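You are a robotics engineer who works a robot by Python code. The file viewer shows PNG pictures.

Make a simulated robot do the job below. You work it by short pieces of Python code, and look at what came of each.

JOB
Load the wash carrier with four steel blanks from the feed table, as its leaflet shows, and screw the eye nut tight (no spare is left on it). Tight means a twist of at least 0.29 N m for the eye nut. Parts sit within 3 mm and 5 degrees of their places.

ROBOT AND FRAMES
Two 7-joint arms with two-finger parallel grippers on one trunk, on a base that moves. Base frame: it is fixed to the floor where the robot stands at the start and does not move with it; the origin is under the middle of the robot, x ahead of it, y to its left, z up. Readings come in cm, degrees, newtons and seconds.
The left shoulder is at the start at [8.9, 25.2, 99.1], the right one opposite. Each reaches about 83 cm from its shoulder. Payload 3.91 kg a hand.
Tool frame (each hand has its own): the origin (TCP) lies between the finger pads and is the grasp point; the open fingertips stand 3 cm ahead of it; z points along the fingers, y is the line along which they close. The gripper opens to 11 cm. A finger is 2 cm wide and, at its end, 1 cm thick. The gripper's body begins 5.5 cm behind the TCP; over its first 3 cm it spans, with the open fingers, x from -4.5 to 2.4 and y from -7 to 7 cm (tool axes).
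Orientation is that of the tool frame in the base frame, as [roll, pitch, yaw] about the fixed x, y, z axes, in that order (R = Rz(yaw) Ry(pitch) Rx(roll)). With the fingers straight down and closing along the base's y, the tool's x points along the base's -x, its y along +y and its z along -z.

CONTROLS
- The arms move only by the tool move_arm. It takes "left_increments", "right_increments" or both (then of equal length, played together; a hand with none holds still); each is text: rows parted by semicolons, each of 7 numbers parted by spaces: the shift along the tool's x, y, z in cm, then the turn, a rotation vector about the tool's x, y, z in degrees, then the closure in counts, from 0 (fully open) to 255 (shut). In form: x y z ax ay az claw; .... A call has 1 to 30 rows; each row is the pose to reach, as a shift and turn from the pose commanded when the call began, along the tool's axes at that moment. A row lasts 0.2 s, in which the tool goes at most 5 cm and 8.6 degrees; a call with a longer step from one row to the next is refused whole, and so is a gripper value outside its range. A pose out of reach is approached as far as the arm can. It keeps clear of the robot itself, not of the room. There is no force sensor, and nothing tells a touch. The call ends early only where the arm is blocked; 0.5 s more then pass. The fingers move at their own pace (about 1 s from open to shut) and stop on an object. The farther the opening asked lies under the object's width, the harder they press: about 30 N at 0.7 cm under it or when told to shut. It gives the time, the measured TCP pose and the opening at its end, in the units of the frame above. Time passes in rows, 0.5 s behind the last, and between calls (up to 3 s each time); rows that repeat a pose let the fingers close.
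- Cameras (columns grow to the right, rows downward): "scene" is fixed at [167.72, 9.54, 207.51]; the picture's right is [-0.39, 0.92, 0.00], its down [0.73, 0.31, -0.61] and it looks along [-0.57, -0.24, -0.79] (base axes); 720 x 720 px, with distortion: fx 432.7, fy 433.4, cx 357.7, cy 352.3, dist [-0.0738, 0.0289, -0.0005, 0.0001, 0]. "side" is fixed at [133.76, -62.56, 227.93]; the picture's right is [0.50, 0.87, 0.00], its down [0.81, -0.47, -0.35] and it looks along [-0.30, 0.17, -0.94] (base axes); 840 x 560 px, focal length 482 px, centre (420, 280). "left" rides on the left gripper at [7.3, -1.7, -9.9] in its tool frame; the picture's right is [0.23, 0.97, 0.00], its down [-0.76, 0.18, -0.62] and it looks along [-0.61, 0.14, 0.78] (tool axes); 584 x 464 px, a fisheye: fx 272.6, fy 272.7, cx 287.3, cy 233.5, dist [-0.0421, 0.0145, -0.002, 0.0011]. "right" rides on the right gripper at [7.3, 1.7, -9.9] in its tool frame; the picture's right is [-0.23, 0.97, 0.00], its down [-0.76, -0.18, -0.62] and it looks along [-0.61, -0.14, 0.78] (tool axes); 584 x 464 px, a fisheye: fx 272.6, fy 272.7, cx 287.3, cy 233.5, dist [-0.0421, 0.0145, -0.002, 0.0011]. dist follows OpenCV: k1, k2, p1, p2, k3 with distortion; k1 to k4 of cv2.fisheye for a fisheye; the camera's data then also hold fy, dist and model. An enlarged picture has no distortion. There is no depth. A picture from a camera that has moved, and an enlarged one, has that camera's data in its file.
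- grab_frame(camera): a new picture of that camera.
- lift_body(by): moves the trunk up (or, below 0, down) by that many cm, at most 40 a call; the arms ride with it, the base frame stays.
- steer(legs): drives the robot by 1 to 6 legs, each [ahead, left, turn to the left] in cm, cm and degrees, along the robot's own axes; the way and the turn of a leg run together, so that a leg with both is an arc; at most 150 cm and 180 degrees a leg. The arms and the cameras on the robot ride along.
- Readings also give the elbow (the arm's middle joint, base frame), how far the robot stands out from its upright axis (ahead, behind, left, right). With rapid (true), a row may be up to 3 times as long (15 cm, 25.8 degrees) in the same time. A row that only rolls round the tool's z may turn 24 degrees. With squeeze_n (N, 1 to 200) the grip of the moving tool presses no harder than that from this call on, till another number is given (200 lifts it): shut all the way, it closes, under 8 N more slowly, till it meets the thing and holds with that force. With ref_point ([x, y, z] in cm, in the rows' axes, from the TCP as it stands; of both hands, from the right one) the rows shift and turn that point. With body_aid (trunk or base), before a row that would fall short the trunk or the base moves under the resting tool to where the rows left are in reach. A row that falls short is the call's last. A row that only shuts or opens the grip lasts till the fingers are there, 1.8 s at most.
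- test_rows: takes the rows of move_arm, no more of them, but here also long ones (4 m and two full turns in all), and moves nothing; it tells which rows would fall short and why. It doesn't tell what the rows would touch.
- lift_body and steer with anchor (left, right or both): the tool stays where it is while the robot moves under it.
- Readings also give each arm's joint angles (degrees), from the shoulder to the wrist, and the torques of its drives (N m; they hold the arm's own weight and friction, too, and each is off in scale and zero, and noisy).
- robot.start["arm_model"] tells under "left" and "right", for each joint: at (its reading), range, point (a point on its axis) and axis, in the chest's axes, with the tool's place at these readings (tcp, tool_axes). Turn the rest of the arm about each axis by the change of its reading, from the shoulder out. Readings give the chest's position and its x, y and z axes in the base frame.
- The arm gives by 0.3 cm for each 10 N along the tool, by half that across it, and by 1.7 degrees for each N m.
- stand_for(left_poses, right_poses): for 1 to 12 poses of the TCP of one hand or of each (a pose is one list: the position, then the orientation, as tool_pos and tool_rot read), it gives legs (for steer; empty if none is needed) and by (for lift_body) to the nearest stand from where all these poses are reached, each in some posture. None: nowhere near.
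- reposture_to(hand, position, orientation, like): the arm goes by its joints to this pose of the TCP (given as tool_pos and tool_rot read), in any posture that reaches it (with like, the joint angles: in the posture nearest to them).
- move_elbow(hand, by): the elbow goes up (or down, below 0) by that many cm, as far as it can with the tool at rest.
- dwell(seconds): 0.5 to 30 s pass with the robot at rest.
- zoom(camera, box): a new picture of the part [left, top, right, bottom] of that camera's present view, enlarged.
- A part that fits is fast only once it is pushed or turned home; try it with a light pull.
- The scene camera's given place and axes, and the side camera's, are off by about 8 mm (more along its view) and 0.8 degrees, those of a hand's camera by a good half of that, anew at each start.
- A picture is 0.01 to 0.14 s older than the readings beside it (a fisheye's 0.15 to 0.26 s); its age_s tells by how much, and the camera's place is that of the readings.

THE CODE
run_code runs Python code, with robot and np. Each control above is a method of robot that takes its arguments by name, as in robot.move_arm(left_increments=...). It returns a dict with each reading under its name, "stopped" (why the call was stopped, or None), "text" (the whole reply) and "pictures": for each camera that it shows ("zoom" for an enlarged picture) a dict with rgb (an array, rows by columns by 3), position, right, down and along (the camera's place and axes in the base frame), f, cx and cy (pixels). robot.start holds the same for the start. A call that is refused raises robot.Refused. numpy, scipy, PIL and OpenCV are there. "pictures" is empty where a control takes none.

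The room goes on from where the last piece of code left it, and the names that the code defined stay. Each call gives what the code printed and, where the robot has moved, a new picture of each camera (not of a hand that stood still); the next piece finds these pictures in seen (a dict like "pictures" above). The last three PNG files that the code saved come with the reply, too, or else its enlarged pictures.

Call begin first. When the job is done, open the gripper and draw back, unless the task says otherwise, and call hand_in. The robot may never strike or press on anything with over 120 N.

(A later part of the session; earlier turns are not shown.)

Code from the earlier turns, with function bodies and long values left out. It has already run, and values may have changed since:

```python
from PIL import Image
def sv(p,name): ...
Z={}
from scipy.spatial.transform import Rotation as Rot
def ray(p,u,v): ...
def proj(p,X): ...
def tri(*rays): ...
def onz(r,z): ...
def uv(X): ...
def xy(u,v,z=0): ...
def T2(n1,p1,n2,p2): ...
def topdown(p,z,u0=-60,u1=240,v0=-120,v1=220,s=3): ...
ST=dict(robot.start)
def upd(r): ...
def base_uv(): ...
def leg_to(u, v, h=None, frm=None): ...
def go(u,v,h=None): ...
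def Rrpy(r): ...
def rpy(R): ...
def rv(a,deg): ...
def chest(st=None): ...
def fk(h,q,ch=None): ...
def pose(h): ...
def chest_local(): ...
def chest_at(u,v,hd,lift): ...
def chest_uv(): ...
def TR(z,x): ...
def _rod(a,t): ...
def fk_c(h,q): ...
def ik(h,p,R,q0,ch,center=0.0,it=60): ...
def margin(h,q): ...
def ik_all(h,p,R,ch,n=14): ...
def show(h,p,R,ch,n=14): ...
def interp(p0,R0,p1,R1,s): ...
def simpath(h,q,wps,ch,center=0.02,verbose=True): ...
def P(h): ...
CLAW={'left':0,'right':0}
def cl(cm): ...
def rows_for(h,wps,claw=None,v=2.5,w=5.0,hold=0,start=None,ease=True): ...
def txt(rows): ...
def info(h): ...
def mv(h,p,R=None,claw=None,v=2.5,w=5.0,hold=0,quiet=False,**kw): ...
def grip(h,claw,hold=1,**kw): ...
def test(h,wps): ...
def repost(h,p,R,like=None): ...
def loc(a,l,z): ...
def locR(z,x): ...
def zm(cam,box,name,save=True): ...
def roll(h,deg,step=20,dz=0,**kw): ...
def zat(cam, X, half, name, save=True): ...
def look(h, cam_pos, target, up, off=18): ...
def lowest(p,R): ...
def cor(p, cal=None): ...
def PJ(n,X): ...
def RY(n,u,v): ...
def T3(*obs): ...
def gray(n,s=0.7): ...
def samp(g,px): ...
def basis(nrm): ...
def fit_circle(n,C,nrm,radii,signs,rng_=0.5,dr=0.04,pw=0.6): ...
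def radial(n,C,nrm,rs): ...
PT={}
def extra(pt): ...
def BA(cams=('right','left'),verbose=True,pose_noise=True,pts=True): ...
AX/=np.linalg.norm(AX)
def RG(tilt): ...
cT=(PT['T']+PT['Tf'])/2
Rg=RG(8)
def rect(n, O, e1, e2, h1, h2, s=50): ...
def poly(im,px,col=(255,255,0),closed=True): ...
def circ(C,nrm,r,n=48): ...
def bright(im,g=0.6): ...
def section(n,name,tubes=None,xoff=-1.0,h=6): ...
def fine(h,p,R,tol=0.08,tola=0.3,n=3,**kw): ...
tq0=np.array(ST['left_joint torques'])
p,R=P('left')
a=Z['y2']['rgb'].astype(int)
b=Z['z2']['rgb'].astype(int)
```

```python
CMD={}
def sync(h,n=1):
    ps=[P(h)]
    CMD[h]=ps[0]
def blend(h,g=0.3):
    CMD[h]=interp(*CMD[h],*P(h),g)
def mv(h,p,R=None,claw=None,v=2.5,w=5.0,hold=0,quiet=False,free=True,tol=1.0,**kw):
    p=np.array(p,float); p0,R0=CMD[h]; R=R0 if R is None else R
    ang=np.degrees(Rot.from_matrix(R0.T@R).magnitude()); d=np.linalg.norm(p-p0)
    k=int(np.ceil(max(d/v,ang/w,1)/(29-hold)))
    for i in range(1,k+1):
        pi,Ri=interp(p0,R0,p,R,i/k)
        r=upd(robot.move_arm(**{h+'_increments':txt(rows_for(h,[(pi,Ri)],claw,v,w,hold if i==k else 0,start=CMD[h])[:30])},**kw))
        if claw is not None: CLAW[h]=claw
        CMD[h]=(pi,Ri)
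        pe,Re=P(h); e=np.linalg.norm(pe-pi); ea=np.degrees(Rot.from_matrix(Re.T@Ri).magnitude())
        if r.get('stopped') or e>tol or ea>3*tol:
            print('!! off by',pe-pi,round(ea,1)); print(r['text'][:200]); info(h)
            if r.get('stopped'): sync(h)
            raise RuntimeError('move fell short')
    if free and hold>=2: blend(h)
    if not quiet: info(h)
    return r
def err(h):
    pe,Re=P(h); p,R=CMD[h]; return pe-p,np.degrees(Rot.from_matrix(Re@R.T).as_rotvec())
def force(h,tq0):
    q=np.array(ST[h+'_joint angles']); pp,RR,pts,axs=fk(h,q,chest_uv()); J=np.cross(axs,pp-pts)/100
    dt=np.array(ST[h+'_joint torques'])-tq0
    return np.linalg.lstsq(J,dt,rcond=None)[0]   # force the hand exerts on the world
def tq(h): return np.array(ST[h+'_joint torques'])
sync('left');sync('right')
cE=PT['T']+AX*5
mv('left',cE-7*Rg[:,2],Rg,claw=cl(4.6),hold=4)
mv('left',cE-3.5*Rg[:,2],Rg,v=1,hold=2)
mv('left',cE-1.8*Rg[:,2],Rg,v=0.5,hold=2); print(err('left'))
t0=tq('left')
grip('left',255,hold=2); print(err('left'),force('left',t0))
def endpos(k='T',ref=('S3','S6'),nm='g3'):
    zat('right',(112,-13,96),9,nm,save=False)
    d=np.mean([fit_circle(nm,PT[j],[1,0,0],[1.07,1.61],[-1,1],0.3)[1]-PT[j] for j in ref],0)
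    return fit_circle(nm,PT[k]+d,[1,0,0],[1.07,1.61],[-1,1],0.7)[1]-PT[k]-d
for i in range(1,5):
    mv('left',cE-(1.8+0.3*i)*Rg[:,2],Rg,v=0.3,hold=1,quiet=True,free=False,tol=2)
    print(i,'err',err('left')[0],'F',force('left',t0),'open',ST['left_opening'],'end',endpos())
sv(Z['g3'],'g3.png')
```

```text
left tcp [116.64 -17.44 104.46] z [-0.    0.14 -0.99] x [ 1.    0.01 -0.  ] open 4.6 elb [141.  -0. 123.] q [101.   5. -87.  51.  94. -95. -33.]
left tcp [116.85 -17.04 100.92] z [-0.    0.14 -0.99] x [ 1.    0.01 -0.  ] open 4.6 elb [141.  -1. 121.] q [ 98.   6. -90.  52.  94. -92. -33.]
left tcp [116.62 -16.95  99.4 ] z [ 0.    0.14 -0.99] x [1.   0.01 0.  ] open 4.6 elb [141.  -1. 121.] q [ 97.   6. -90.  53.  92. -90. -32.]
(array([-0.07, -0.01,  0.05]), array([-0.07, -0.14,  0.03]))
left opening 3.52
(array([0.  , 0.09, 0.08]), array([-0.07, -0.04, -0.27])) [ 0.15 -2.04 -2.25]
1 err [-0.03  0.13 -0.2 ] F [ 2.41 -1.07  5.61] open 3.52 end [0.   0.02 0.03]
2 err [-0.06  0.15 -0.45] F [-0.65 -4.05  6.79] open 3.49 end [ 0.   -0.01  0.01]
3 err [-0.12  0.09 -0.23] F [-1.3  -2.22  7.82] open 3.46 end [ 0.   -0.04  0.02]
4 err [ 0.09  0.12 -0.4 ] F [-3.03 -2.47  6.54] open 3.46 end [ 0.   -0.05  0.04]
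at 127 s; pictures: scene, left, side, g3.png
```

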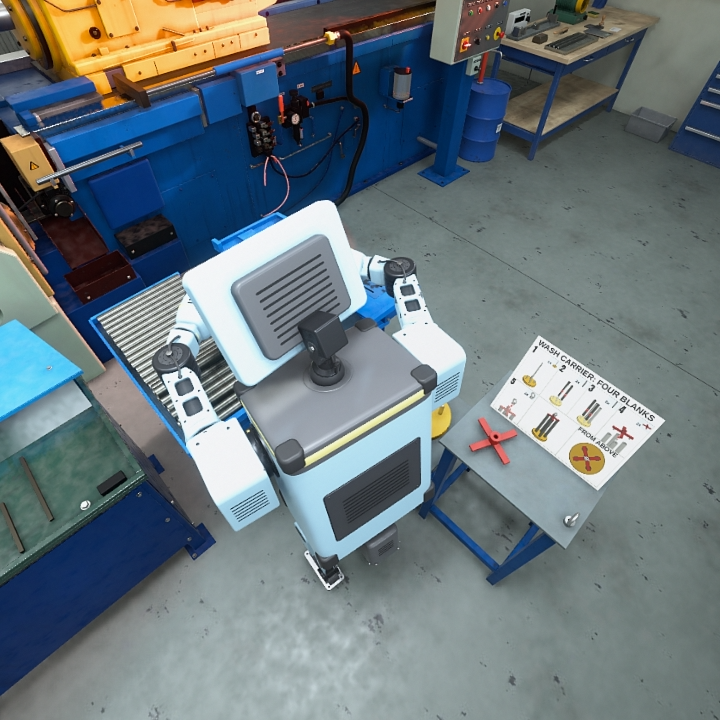

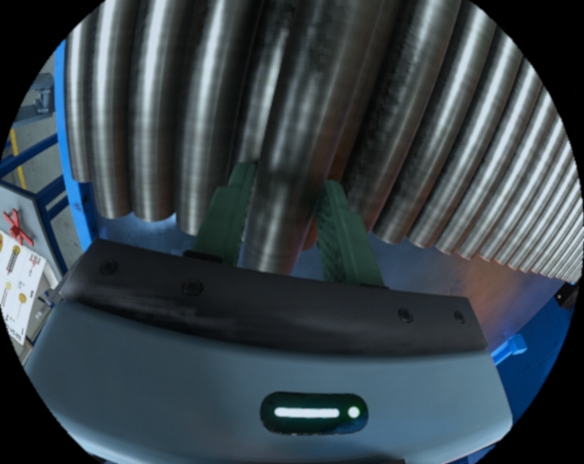

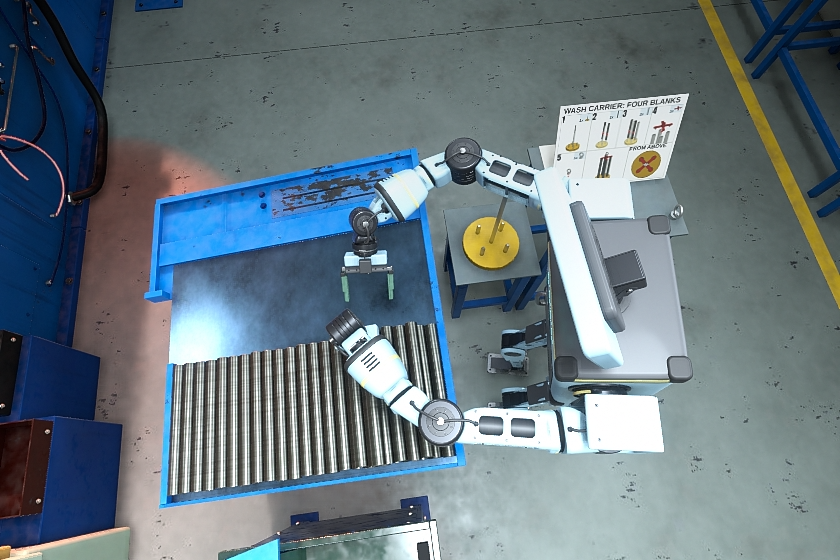

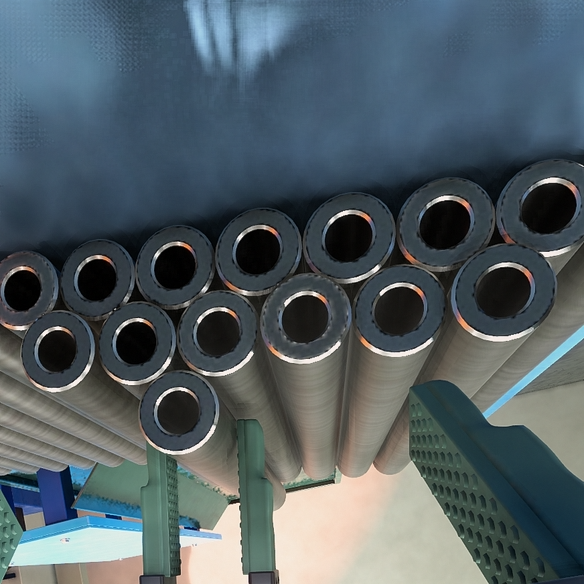

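```python
grip('left',cl(4.4),hold=2)
mv('left',cE-1.75*Rg[:,2],Rg,v=0.5,hold=2); 
t0=np.mean([tq('left')]+[np.array(upd(robot.dwell(seconds=0.5))['left_joint torques']) for i in range(3)],0); print(err('left'))
r=grip('left',255,hold=4,squeeze_n=200); print(r['text'])
for i in range(1,4):
    mv('left',cE-(1.75+0.3*i)*Rg[:,2],Rg,v=0.3,hold=0,quiet=True,free=False,tol=2)
    print(i,'err',err('left')[0],'F',force('left',t0),'open',ST['left_opening'],'end',endpos(),ST['clock'])
r=upd(robot.dwell(seconds=3)); print('err',err('left')[0],'F',force('left',t0),'open',ST['left_opening'],'end',endpos(),ST['clock'])
sv(Z['g3'],'g3.png')
```

```text
left opening 4.39
left tcp [116.77 -16.85  99.41] z [ 0.    0.14 -0.99] x [1. 0. 0.] open 4.41 elb [141.  -0. 120.] q [ 96.   5. -90.  52.  92. -91. -33.]
(array([0.03, 0.05, 0.08]), array([ 0.07, -0.14, -0.08]))
left opening 3.52
clock: 132.0
left_tool_pos: [101.15, -60.53, 99.42]
left_tool_rot: [-171.8, -0.1, -22.6]
left_opening: 3.52
left_joint angles: [96.6, 5.4, -89.5, 52.5, 92.2, -90.7, -32.8]
left_joint torques: [20.38, 0.51, 5.74, 1.58, -0.03, 0.28, 0.11]
left_elbow: [129.9, -54.66, 120.05]
right_tool_pos: [88.66, -52.58, 103.31]
right_tool_rot: [-179.9, 51.0, 153.0]
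right_opening: 11.02
right_joint angles: [96.6, 33.4, -95.0, 70.3, -41.9, 59.5, 103.1]
right_joint torques: [19.16, -0.06, 8.02, 0.8, 0.6, -0.34, 0.02]
right_elbow: [75.85, -15.47, 120.58]
left joints allow a turn about the tool's z of: [140.0, -200.0]
trunk travel left (down, up): [-49.2, 2.3]
robot x, y, heading: [127.68, -11.1, -122.8]
stands out: [64.1, 28.0, 32.2, 48.1]
chest position: [127.54, -11.53, 124.51]
chest axes: [[-0.5273, -0.8212, -0.2181], [0.8415, -0.5403, 0.0], [-0.1178, -0.1836, 0.9759]]
1 err [-0.06  0.17 -0.16] F [ 1.2  -1.66  5.9 ] open 3.52 end [ 0.   -0.    0.01] 132.4
2 err [-0.07  0.2  -0.44] F [ 0.54 -1.51 11.13] open 3.52 end [0.   0.   0.02] 133.0
3 err [-0.02  0.12 -0.26] F [ 0.02 -2.38  9.78] open 3.52 end [0.   0.01 0.01] 133.6
err [-0.02  0.1  -0.23] F [-0.51 -2.76  8.1 ] open 3.52 end [ 0.   -0.05  0.04] 136.6
at 137 s; pictures: scene, left, side, g3.png
```

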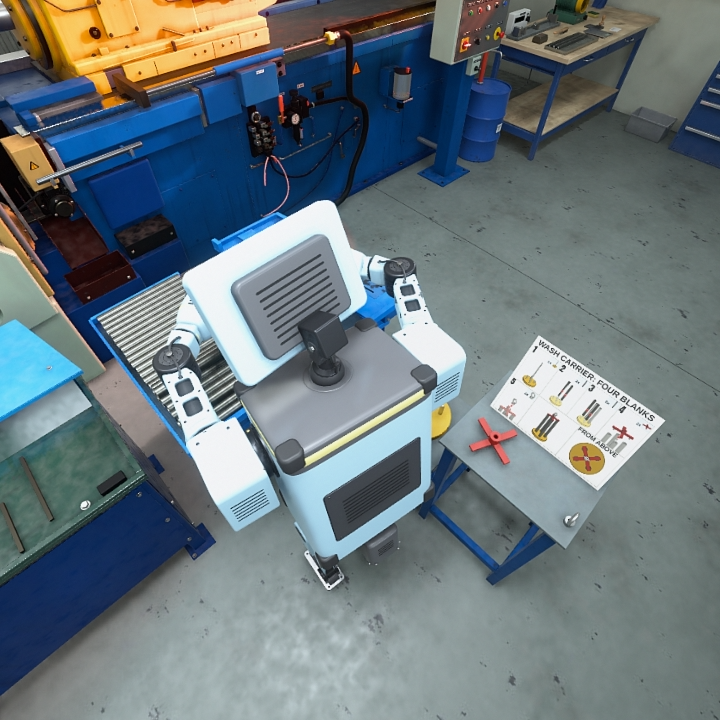

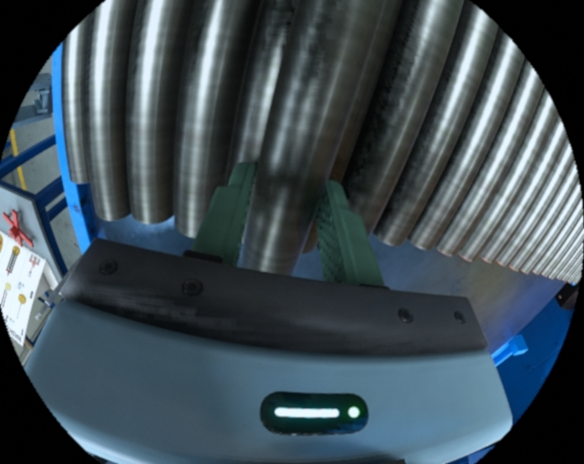

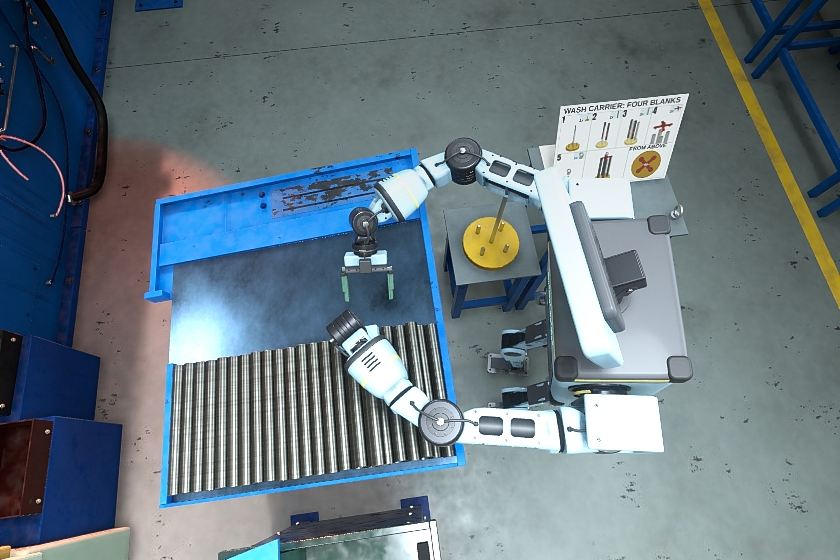

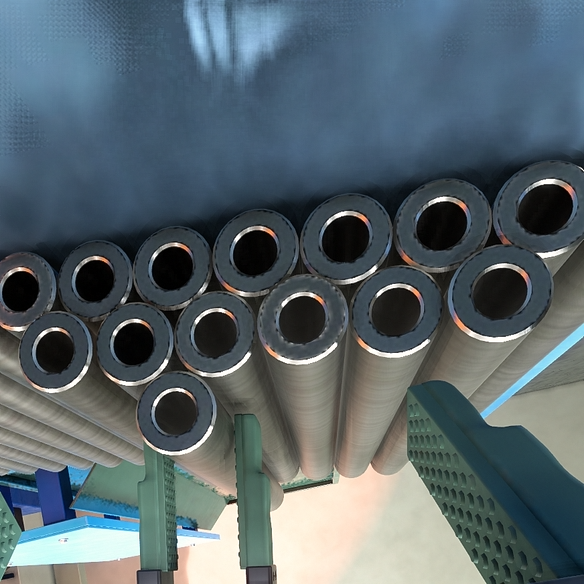

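```python
grip('left',cl(4.4),hold=2)
mv('left',cE-1.8*Rg[:,2],Rg,v=0.5,hold=2,quiet=True)
t0=tq('left')
grip('left',255,hold=3)
for i in range(1,5):
    mv('left',cE-1.8*Rg[:,2]-AX*0.3*i,Rg,v=0.3,hold=1,quiet=True,free=False,tol=2)
    print(i,'err',*err('left'),'F',force('left',t0),'open',ST['left_opening'])
zm('side',[320,400,470,500],'y3',save=False)
Image.fromarray(np.concatenate([Z['y3']['rgb'][250:450],Z['z3']['rgb'][250:450]],0)).save('cmp.png')
print(endpos()); sv(Z['g3'],'g3.png')
```

```text
left opening 4.38
left opening 3.48
1 err [0.08 0.09 0.06] [ 0.1  -0.1  -0.36] F [-2.66 -3.48 -1.02] open 3.48
2 err [0.1  0.07 0.03] [ 0.1  -0.1  -0.36] F [-3.68 -2.57 -2.28] open 3.48
3 err [0.2  0.28 0.  ] [ 0.1  -0.1  -0.36] F [-3.58 -3.15 -3.3 ] open 3.48
4 err [0.2  0.04 0.08] [ 0.1  -0.1  -0.36] F [-5.73 -5.12 -4.84] open 3.48
[ 0.   -0.19 -0.26]
at 142 s; pictures: scene, left, side, cmp.png, g3.png
```

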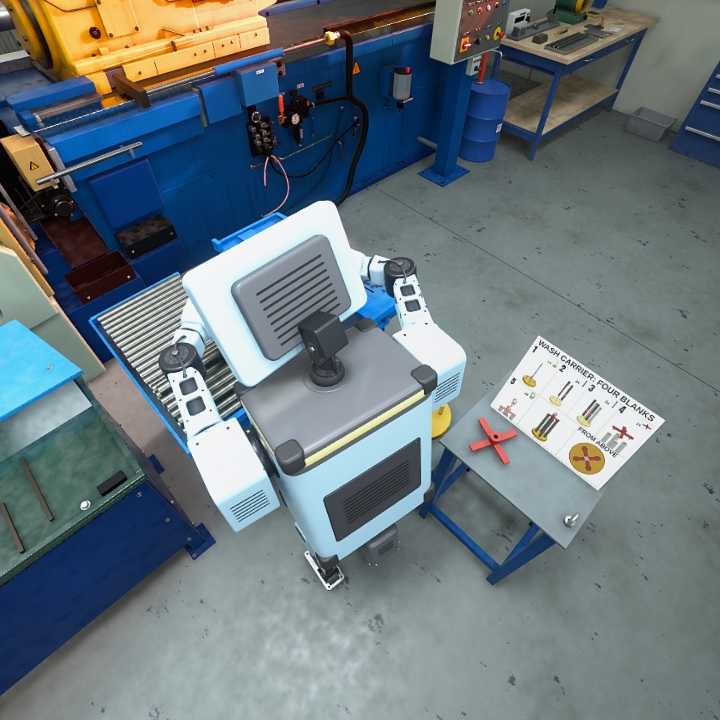

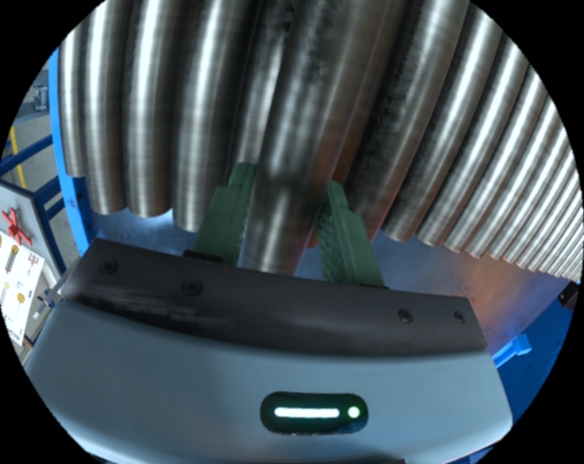

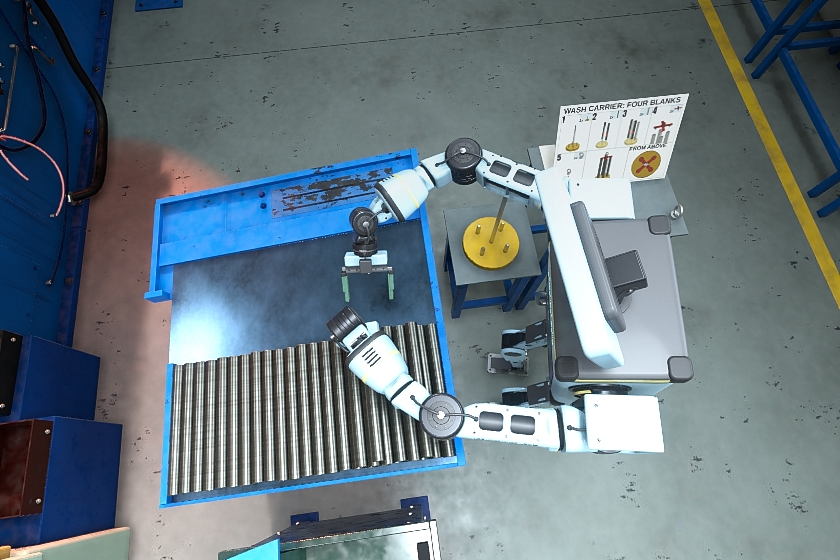

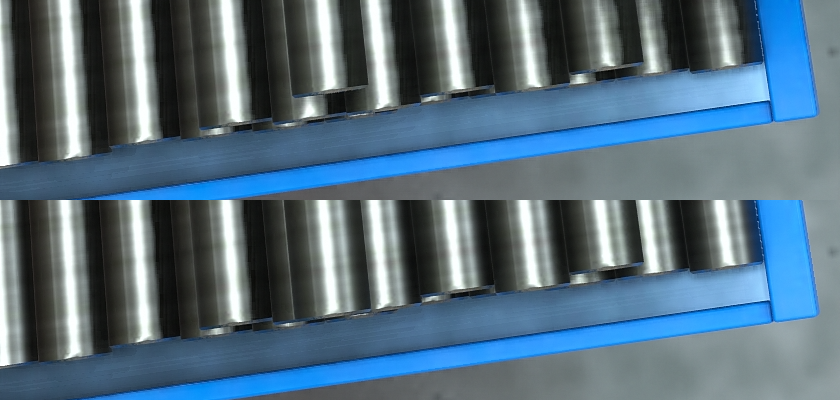

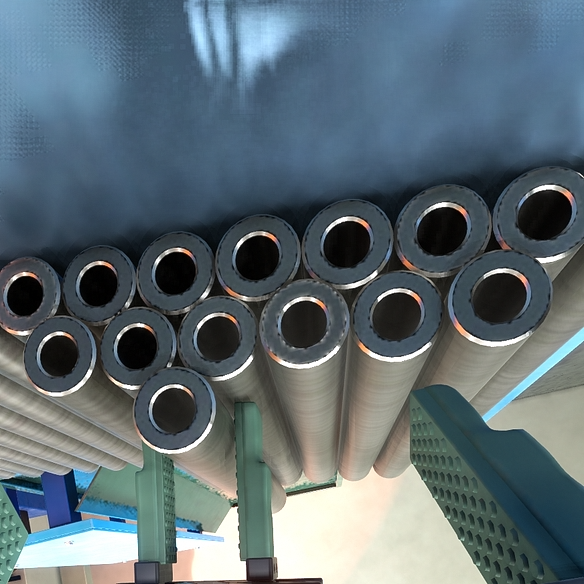

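```python
mv('left',cE-1.8*Rg[:,2]-AX*4.3,Rg,v=0.5,hold=2,free=False)
grip('left',cl(4.6),hold=2)
zm('side',[320,400,470,500],'y3',save=False)
Image.fromarray(np.concatenate([Z['y3']['rgb'][150:450],Z['z3']['rgb'][250:450]],0)).save('cmp.png')
cE2=PT['T']-AX*2.4
mv('left',cE2-1.8*Rg[:,2],Rg,v=0.7,hold=2)
zat('left',cE2,6,'g4')
```

```text
left tcp [112.54 -16.85  99.5 ] z [ 0.    0.14 -0.99] x [1. 0. 0.] open 3.48 elb [135.   1. 120.] q [ 96.  -4. -88.  40.  91. -91. -36.]
left opening 4.61
left tcp [109.33 -17.03  99.24] z [-0.    0.14 -0.99] x [ 1.    0.01 -0.  ] open 4.61 elb [129.   4. 121.] q [ 96. -17. -88.  18.  90. -91. -44.]
at 146 s; pictures: scene, left, side, cmp.png, g4.png
```

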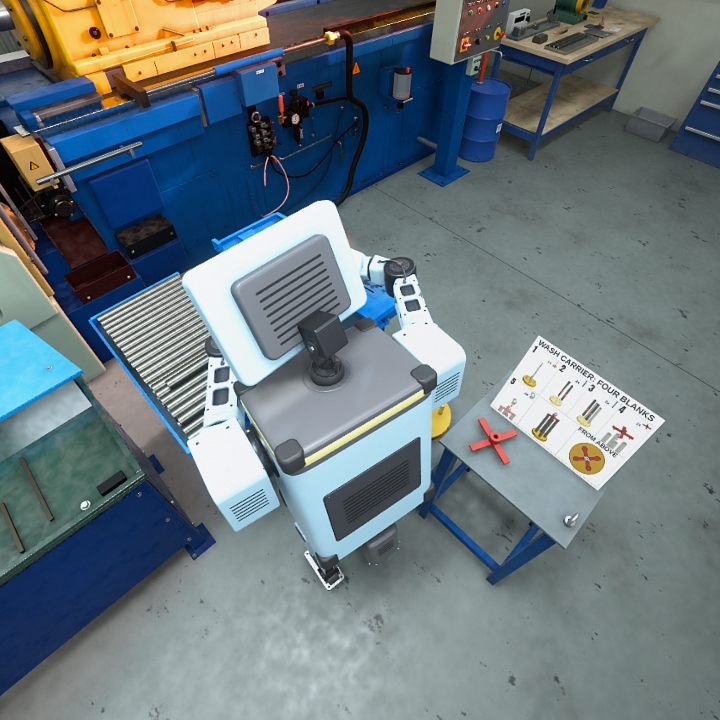

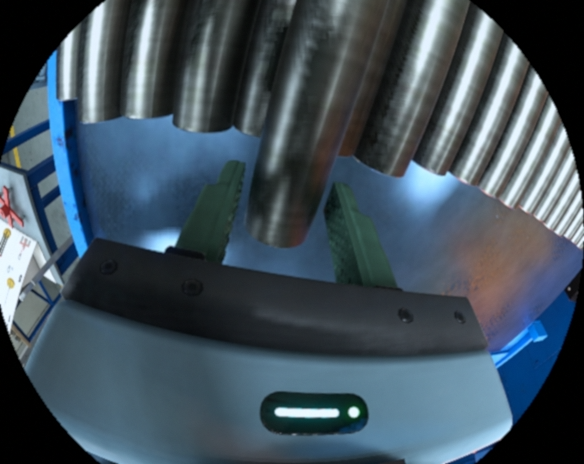

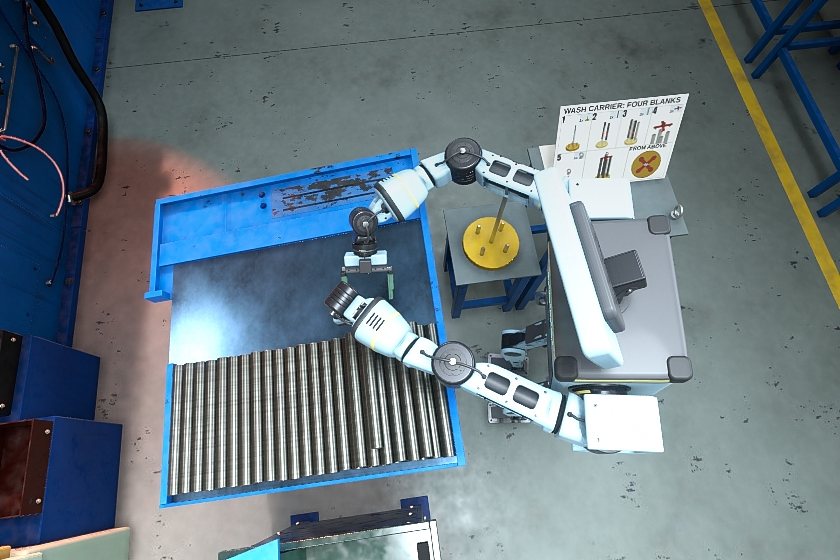

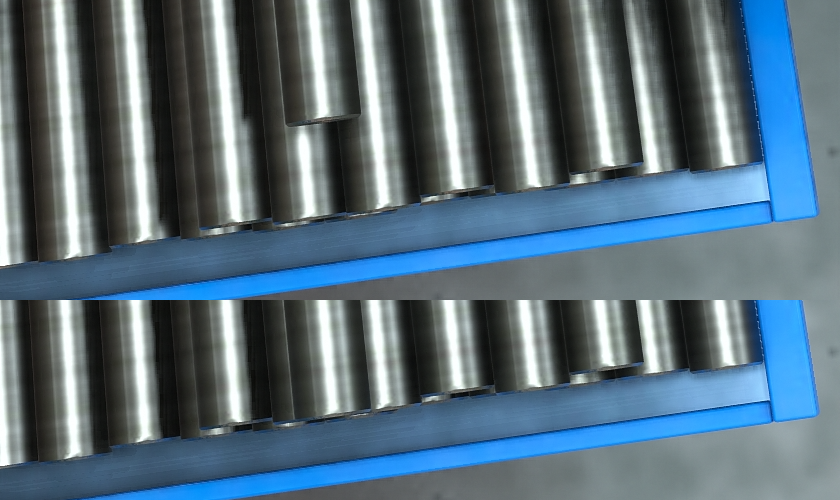

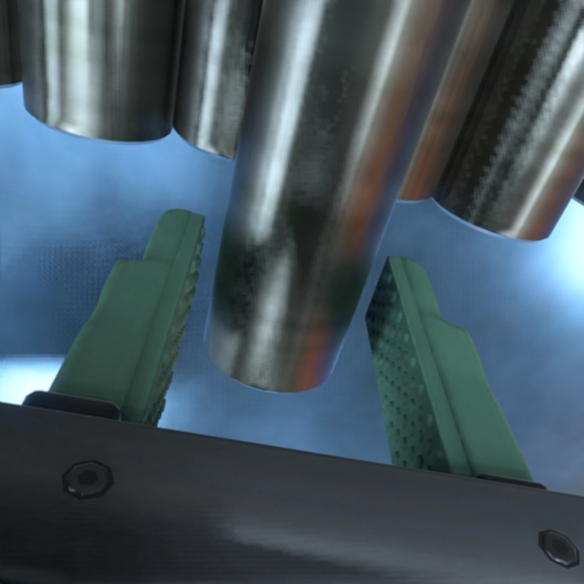

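```python
mv('right',CMD['right'][0]+[-6,0,0],hold=2)
mv('left',cE2+0.3*Rg[:,2],Rg,v=0.5,hold=2)
t0=tq('left')
grip('left',255,hold=3)
PT['T2']=PT['T']-AX*4.2
e0=endpos('T2'); print(e0)
for i in range(1,7):
    mv('left',cE2+(0.3-0.3*i)*Rg[:,2],Rg,v=0.3,hold=0,quiet=True,free=False,tol=2)
    print(i,'err',err('left')[0],'F',force('left',t0),'open',ST['left_opening'],'end',endpos('T2')-e0,ST['clock'])
sv(Z['g3'],'g3.png')
```

```text
right tcp [ 96.08 -14.71 103.53] z [ 0.77 -0.06 -0.63] x [-0.63  0.05 -0.78] open 11.02 elb [ 75.  16. 120.] q [ 96.  37. -94.  65. -40.  66.  97.]
left tcp [109.36 -16.53  97.12] z [-0.    0.14 -0.99] x [ 1.    0.01 -0.  ] open 4.61 elb [129.   4. 120.] q [ 94. -16. -88.  20.  89. -90. -44.]
left opening 3.49
[ 0.   -0.02  0.03]
1 err [-0.07  0.16 -0.39] F [-1.28 -7.3   5.72] open 3.49 end [ 0.   -0.01  0.  ] 150.6
2 err [-0.16  0.27 -0.39] F [-1.25 -6.93  5.69] open 3.46 end [ 0.    0.02 -0.01] 151.2
3 err [-0.12  0.16 -0.41] F [ 1.25 -5.18  4.51] open 3.49 end [0.   0.02 0.  ] 151.7
4 err [-0.14  0.33 -0.55] F [-0.18 -7.99  7.41] open 3.48 end [ 0.   -0.01  0.  ] 152.1
5 err [-0.08 -0.06 -0.43] F [ 1.18 -0.09  9.08] open 3.53 end [ 0.   -0.22  0.12] 153.0
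6 err [-0.14 -0.11 -0.3 ] F [-0.58  0.06 10.81] open 3.53 end [ 0.   -0.38  0.44] 153.5
at 154 s; pictures: scene, right, left, side, g3.png
```

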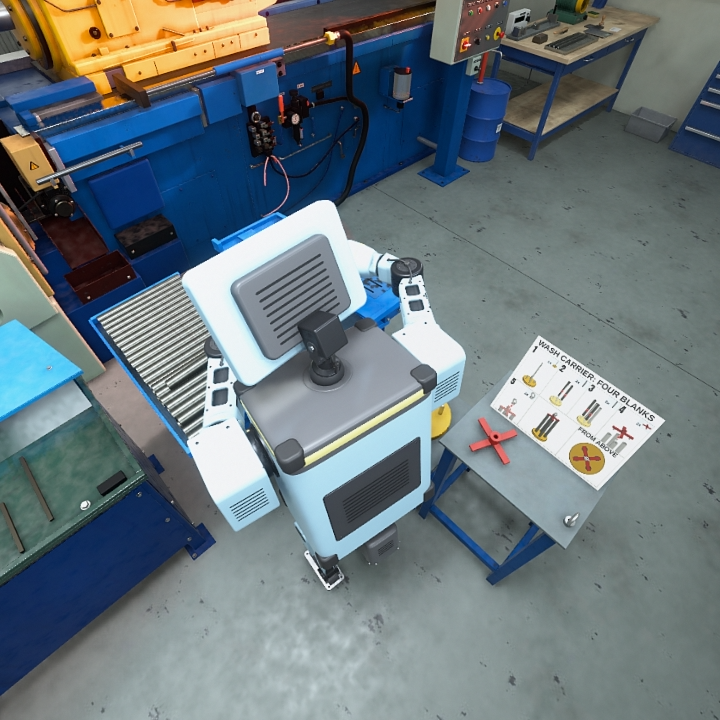

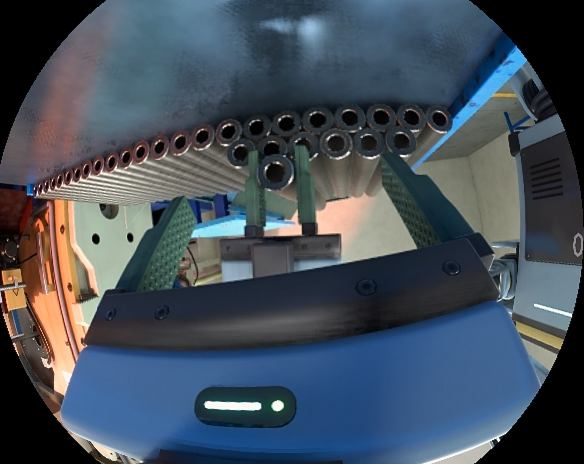

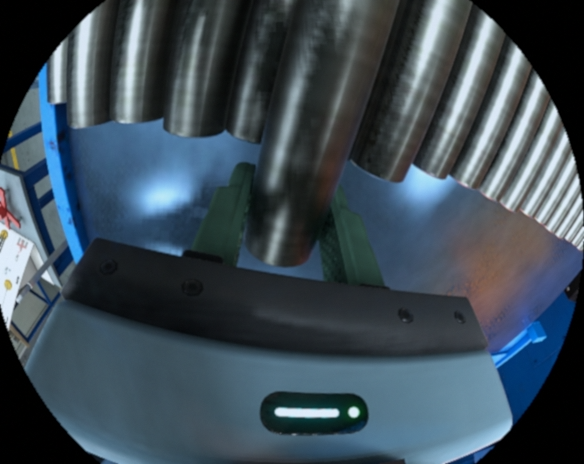

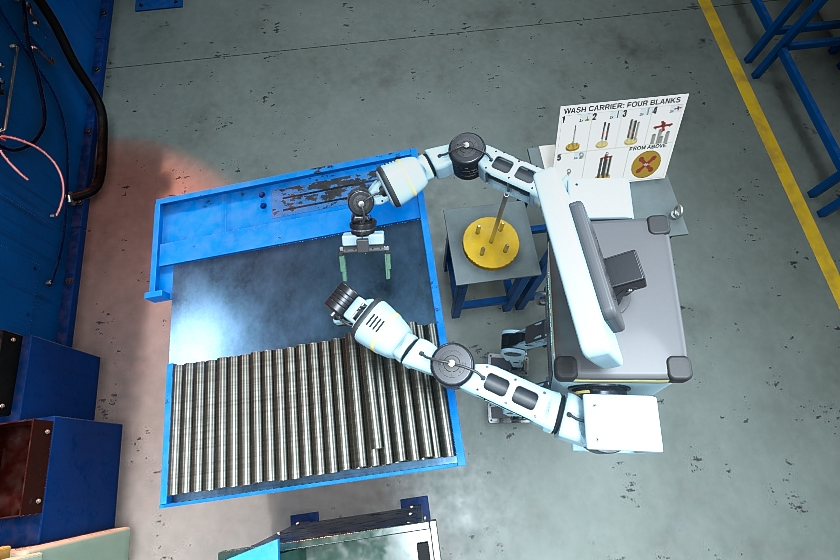

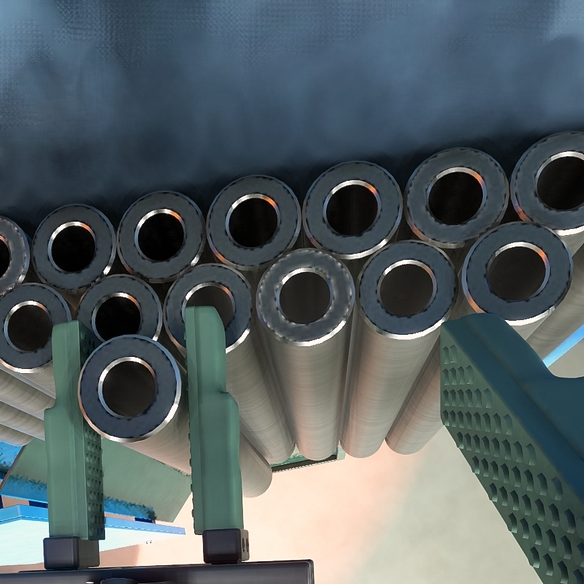

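```python
def tube_in_tool():
    p,R=P('left'); e=endpos('T2')-e0; c=PT['T2']+e+AX*1.8; return R.T@(c-p)
for i in range(1,11):
    mv('left',cE2+(-1.5+0.3*i)*Rg[:,2]+[0,0.15,0],Rg,v=0.3,hold=1,quiet=True,free=False,tol=3)
    print(i,'err',err('left')[0],'F',force('left',t0),'open',ST['left_opening'],'tube in tool',tube_in_tool(),ST['clock'])
    if force('left',t0)[2]<-35: break
sv(Z['g3'],'g3.png')
```

```text
1 err [ 0.01 -0.2  -0.29] F [ 1.59 -0.08 10.1 ] open 3.53 tube in tool [-0.01  0.2   0.38] 154.2
2 err [ 0.02 -0.06 -0.36] F [ 1.84 -0.43  9.34] open 3.53 tube in tool [-0.02  0.19  0.33] 154.9
3 err [-0.06 -0.05 -0.12] F [ 1.77 -1.14  3.55] open 3.51 tube in tool [0.06 0.16 0.41] 155.5
4 err [-0.06 -0.05  0.14] F [ 0.72 -1.49 -3.49] open 3.51 tube in tool [0.06 0.12 0.41] 156.2
5 err [-0.07 -0.08  0.43] F [ 0.84 -0.27 -8.38] open 3.51 tube in tool [0.07 0.07 0.44] 156.6
6 err [-0.01 -0.14  0.26] F [ 0.09 -2.98 -6.68] open 3.51 tube in tool [ 0.02  0.03 -0.06] 157.4
7 err [-0.01 -0.05  0.26] F [-1.05 -3.1  -6.7 ] open 3.43 tube in tool [ 0.    0.11 -0.35] 158.1
8 err [-0.13  0.03  0.39] F [ 0.86 -0.82 -6.08] open 3.51 tube in tool [ 0.13  0.21 -0.55] 158.9
9 err [-0.16 -0.05  0.36] F [ 1.01 -1.43 -7.11] open 3.51 tube in tool [ 0.16  0.13 -0.87] 159.5
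10 err [-0.06 -0.07  0.33] F [ 0.76 -0.8  -6.65] open 3.51 tube in tool [ 0.06  0.11 -1.17] 160.0
at 160 s; pictures: scene, left, side, g3.png
```

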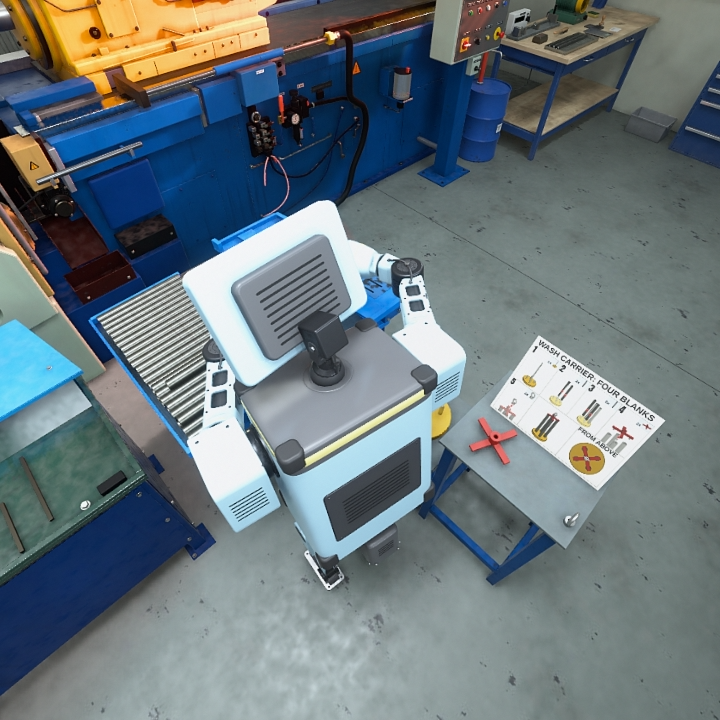

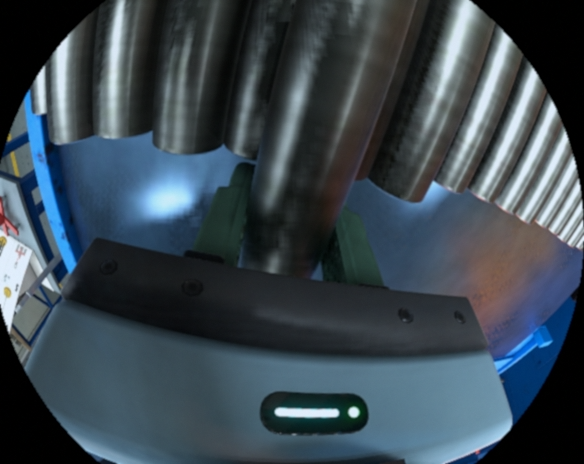

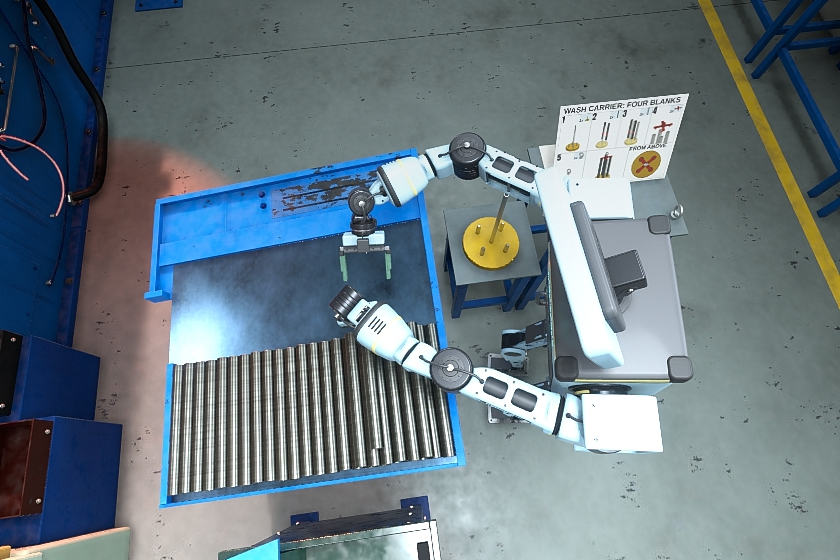

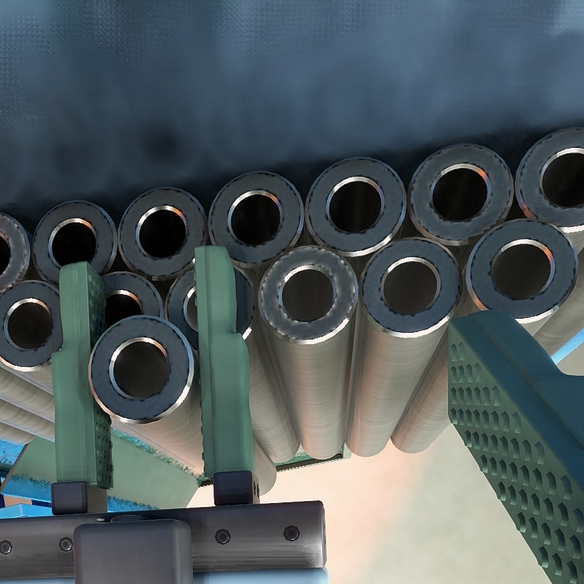

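```python
grip('left',cl(4.5),hold=2)
mv('left',cE2-1.6*Rg[:,2],Rg,v=0.7,hold=2,quiet=True)
mv('left',cE2-1.3*Rg[:,2],Rg,v=0.1,hold=2,quiet=True)
def tqavg(h,n=4): return np.mean([tq(h)]+[np.array(upd(robot.dwell(seconds=0.5))[h+'_joint torques']) for i in range(n-1)],0)
t0=tqavg('left'); print(err('left'))
grip('left',255,hold=3); print(force('left',t0))
for i in range(1,22):
    mv('left',cE2+(-1.3+0.06*i)*Rg[:,2],Rg,v=0.3,hold=0,quiet=True,free=False,tol=3)
    print(i,'ez %.2f'%err('left')[0][2],'F',force('left',t0),'dt1 %.2f'%(tq('left')-t0)[0],'open',ST['left_opening'])
```

```text
left opening 4.48
(array([-0.04, -0.03, -0.13]), array([ 0.1 , -0.14, -0.25]))
left opening 3.5
[ 0.62 -3.19  0.61]
1 ez -0.00 F [ 2.44 -2.53  0.41] dt1 0.58 open 3.5
2 ez 0.06 F [ 1.39 -3.27 -2.61] dt1 -0.80 open 3.5
3 ez 0.12 F [ 0.96 -3.1  -4.98] dt1 -2.10 open 3.5
4 ez 0.17 F [ 2.24 -2.63 -3.24] dt1 -1.38 open 3.5
5 ez 0.23 F [ 0.49 -3.56 -6.87] dt1 -3.00 open 3.5
6 ez 0.29 F [ 2.17 -3.05 -4.72] dt1 -2.02 open 3.5
7 ez 0.32 F [ 0.25 -3.77 -6.99] dt1 -2.96 open 3.49
8 ez 0.38 F [ 1.27 -3.35 -6.24] dt1 -2.74 open 3.48
9 ez 0.32 F [ 1.21 -3.87 -6.55] dt1 -2.80 open 3.48
10 ez 0.38 F [ 1.47 -3.49 -6.33] dt1 -2.78 open 3.48
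11 ez 0.35 F [ 0.59 -2.79 -6.58] dt1 -3.07 open 3.48
12 ez 0.41 F [ 0.01 -2.12 -5.79] dt1 -2.83 open 3.51
13 ez 0.38 F [ 0.2  -2.48 -6.38] dt1 -3.01 open 3.51
14 ez 0.40 F [ 0.39 -1.37 -6.24] dt1 -3.18 open 3.5
15 ez 0.45 F [ -0.53  -1.98 -10.68] dt1 -5.39 open 3.5
16 ez 0.67 F [ 0.3  -2.19 -9.08] dt1 -4.54 open 3.5
17 ez 0.73 F [ -1.25  -3.85 -12.71] dt1 -6.00 open 3.5
18 ez 0.78 F [ -0.3   -2.88 -11.85] dt1 -5.84 open 3.5
19 ez 0.84 F [ -1.09  -3.96 -15.35] dt1 -7.46 open 3.5
20 ez 0.38 F [ 0.27 -3.93 -6.14] dt1 -2.48 open 3.5
21 ez 0.43 F [-0.11 -3.54 -5.72] dt1 -2.26 open 3.5
at 174 s; pictures: scene, left, side
```

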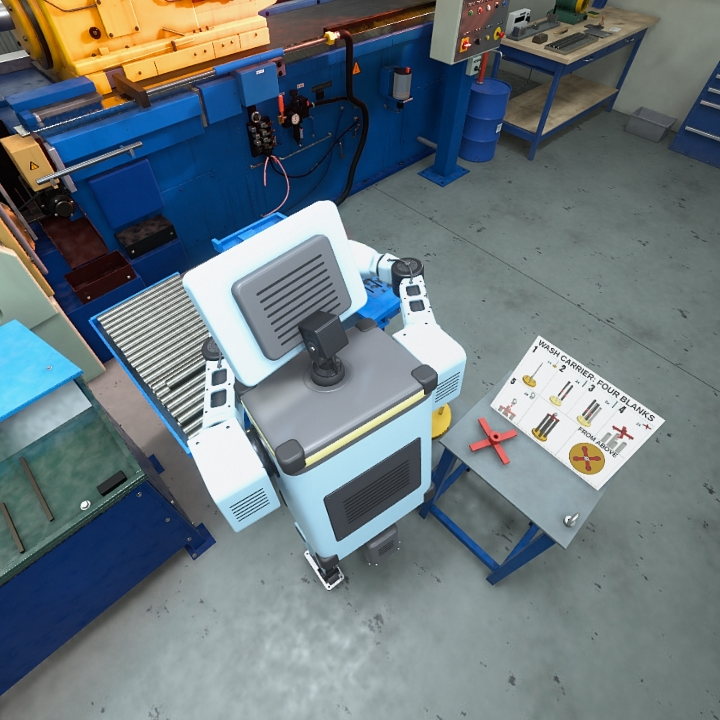

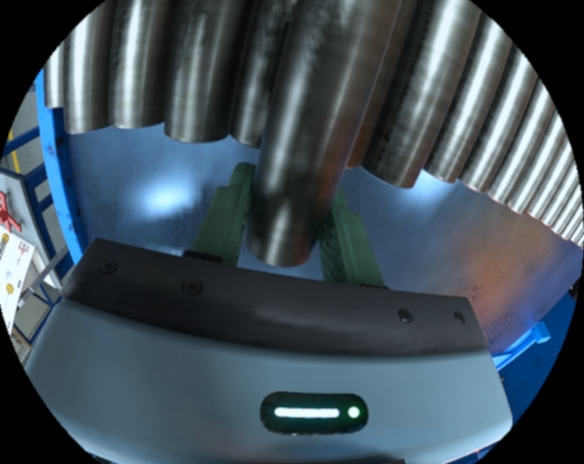

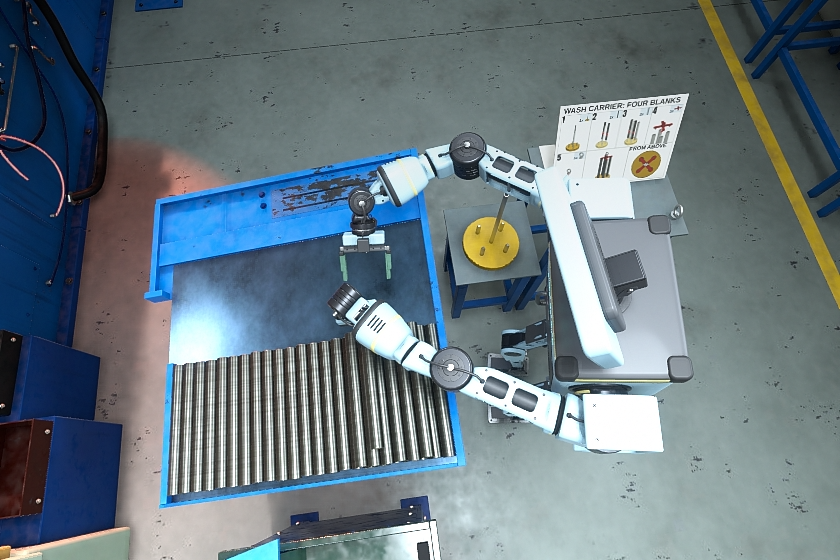

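```python
grip('left',cl(4.5),hold=2)
mv('left',cE2-0.5*Rg[:,2]+[0,0.1,0],Rg,v=0.7,hold=2,quiet=True)
t0=tqavg('left')
grip('left',255,hold=3); print(force('left',t0),tq('left')-t0)
pc0=CMD['left'][0].copy()
for a in [0.5,1,1.5,2,2.5,3,4,5,6]:
    mv('left',pc0,Rg@rv([0,0,1],-a),hold=1,quiet=True,free=False,tol=3)
    d=tq('left')-t0; print(a,'rot err',err('left')[1],'dt',d,'open',ST['left_opening'])
    if abs(d[6])>1.5: break
zat('left',cE2,6,'g4')
```

```text
left opening 4.48
left opening 3.52
[ 1.39 -1.82  0.58] [ 0.61  1.83  0.1   0.09 -0.49  0.13  0.11]
0.5 rot err [-0.1   0.27 -0.85] dt [ 0.91  2.17 -0.62 -1.06 -0.45 -0.05  0.25] open 3.52
1 rot err [-0.1  -0.06 -1.25] dt [ 0.67  1.93 -0.19 -0.51 -0.31  0.02  0.67] open 3.52
1.5 rot err [-0.1   0.11 -1.14] dt [-0.    1.71  0.24 -0.45 -0.13 -0.07  0.77] open 3.5
2 rot err [-0.01  0.38 -1.34] dt [ 0.61  0.78 -0.19 -0.2  -0.06  0.49  0.81] open 3.51
2.5 rot err [ 0.2   0.16 -1.13] dt [ 0.45  1.04 -0.15 -0.16  0.12  0.    0.76] open 3.57
3 rot err [-0.1   0.21 -1.23] dt [ 0.49  2.   -0.19 -1.38 -0.44  0.16  0.76] open 3.55
4 rot err [-0.3   0.24 -1.32] dt [ 1.    1.5  -0.06 -0.74 -0.38  0.3   0.85] open 3.62
5 rot err [ 0.02  0.1  -1.61] dt [ 1.42  1.73 -0.17 -0.72 -0.4   0.2   0.81] open 3.61
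6 rot err [-0.17  0.12 -1.4 ] dt [ 0.89  1.79 -0.02 -0.2  -0.27  0.4   0.93] open 3.68
at 183 s; pictures: scene, left, side, g4.png
```

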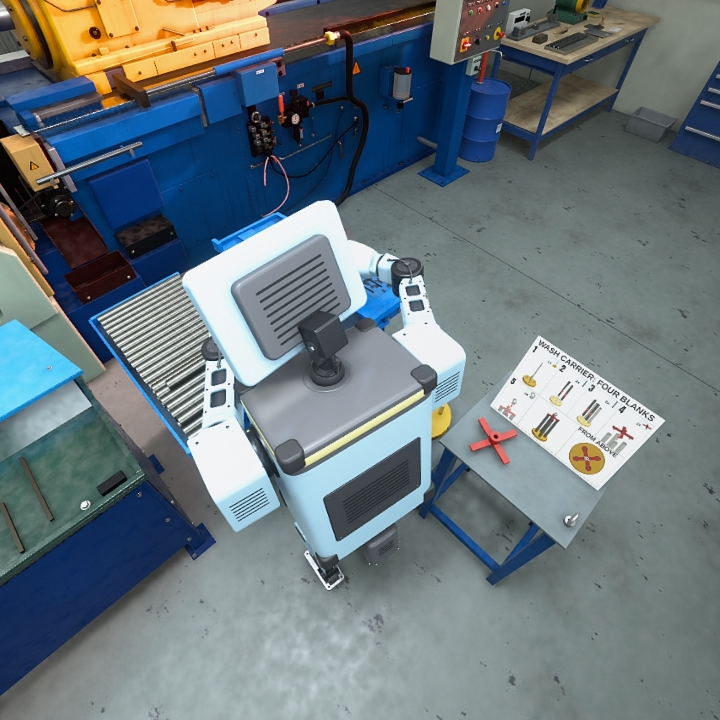

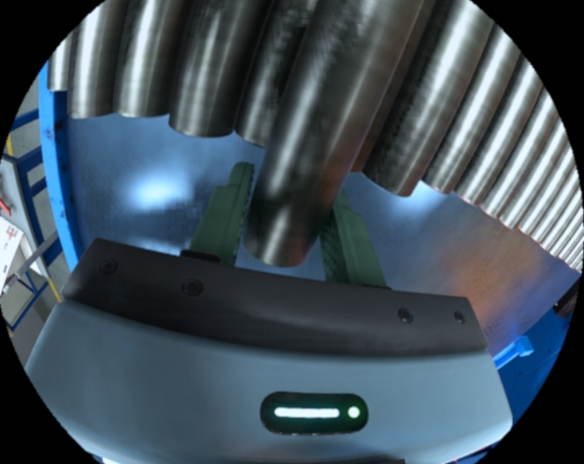

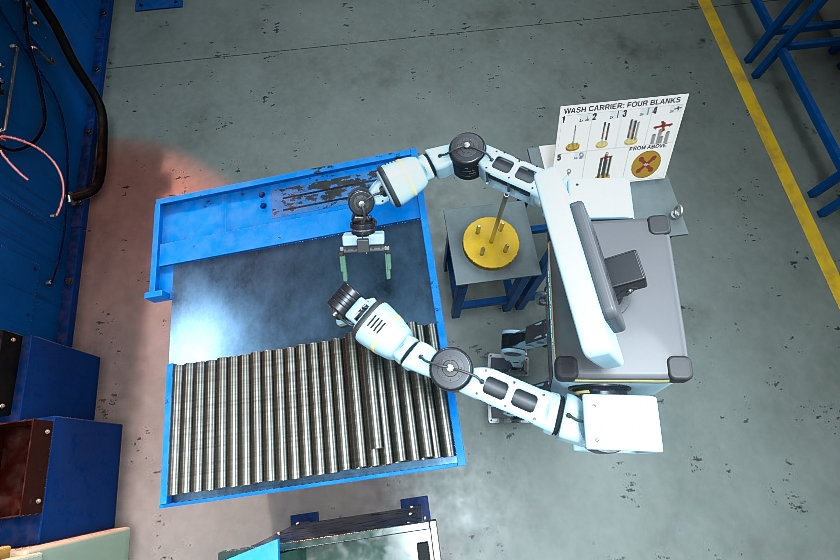

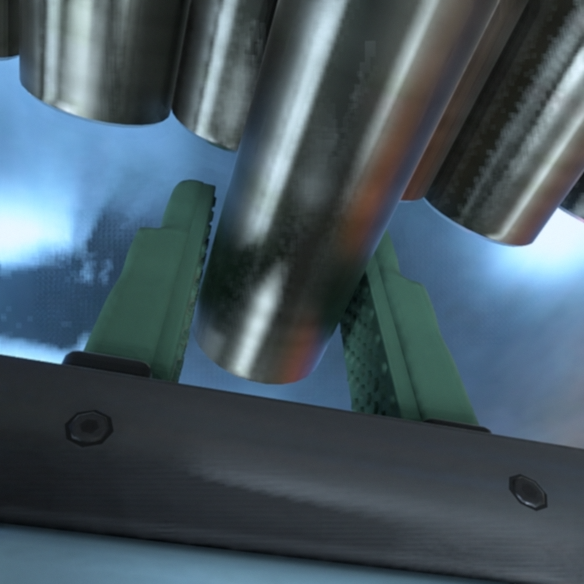

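```python
Rt=Rg@rv([0,0,1],-4)
mv('left',pc0,Rt,hold=1,quiet=True,free=False,tol=3)
for i in range(1,17):
    mv('left',pc0+(0.12*i)*Rg[:,2],Rt,v=0.3,hold=0,quiet=True,free=False,tol=3)
    print(i,'ez %.2f'%err('left')[0][2],'F',force('left',t0),'dt1 %.2f'%(tq('left')-t0)[0],'open',ST['left_opening'])
grip('left',cl(4.6),hold=2)
mv('left',cE2-1.8*Rg[:,2],Rg,v=0.7,hold=2)
```

```text
1 ez 0.07 F [-0.16 -3.17 -1.73] dt1 -0.12 open 3.6
2 ez 0.19 F [ 0.59 -0.78 -4.39] dt1 -2.30 open 3.6
3 ez 0.22 F [ 0.6  -0.76 -5.09] dt1 -2.70 open 3.6
4 ez 0.32 F [ 0.83 -1.15 -7.62] dt1 -3.92 open 3.6
5 ez 0.43 F [ -0.27  -1.08 -11.3 ] dt1 -6.03 open 3.59
6 ez 0.55 F [  0.14  -1.68 -13.21] dt1 -6.83 open 3.59
7 ez 0.66 F [ -0.11  -1.63 -15.36] dt1 -7.96 open 3.59
8 ez 0.77 F [ -0.66  -1.93 -17.1 ] dt1 -8.79 open 3.59
9 ez 0.29 F [-0.77 -1.53 -3.01] dt1 -1.19 open 3.59
10 ez 0.41 F [ 0.63 -0.99 -5.64] dt1 -2.91 open 3.59
11 ez 0.17 F [-0.6  -2.97 -5.21] dt1 -2.02 open 3.61
12 ez 0.15 F [ 0.14 -0.93 -6.24] dt1 -3.12 open 3.61
13 ez 0.21 F [ 0.94 -0.7  -5.42] dt1 -2.86 open 3.61
14 ez 0.23 F [-0.25 -0.58 -5.68] dt1 -2.92 open 3.61
15 ez 0.32 F [ 0.2  -1.02 -5.67] dt1 -2.75 open 3.61
16 ez 0.27 F [-0.16 -1.21 -5.44] dt1 -2.59 open 3.61
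left opening 4.6
left tcp [109.29 -17.09  99.25] z [ 0.    0.14 -0.99] x [1.   0.01 0.  ] open 4.6 elb [129.   4. 121.] q [ 96. -16. -83.  19.  85. -92. -44.]
at 193 s; pictures: scene, left, side
```

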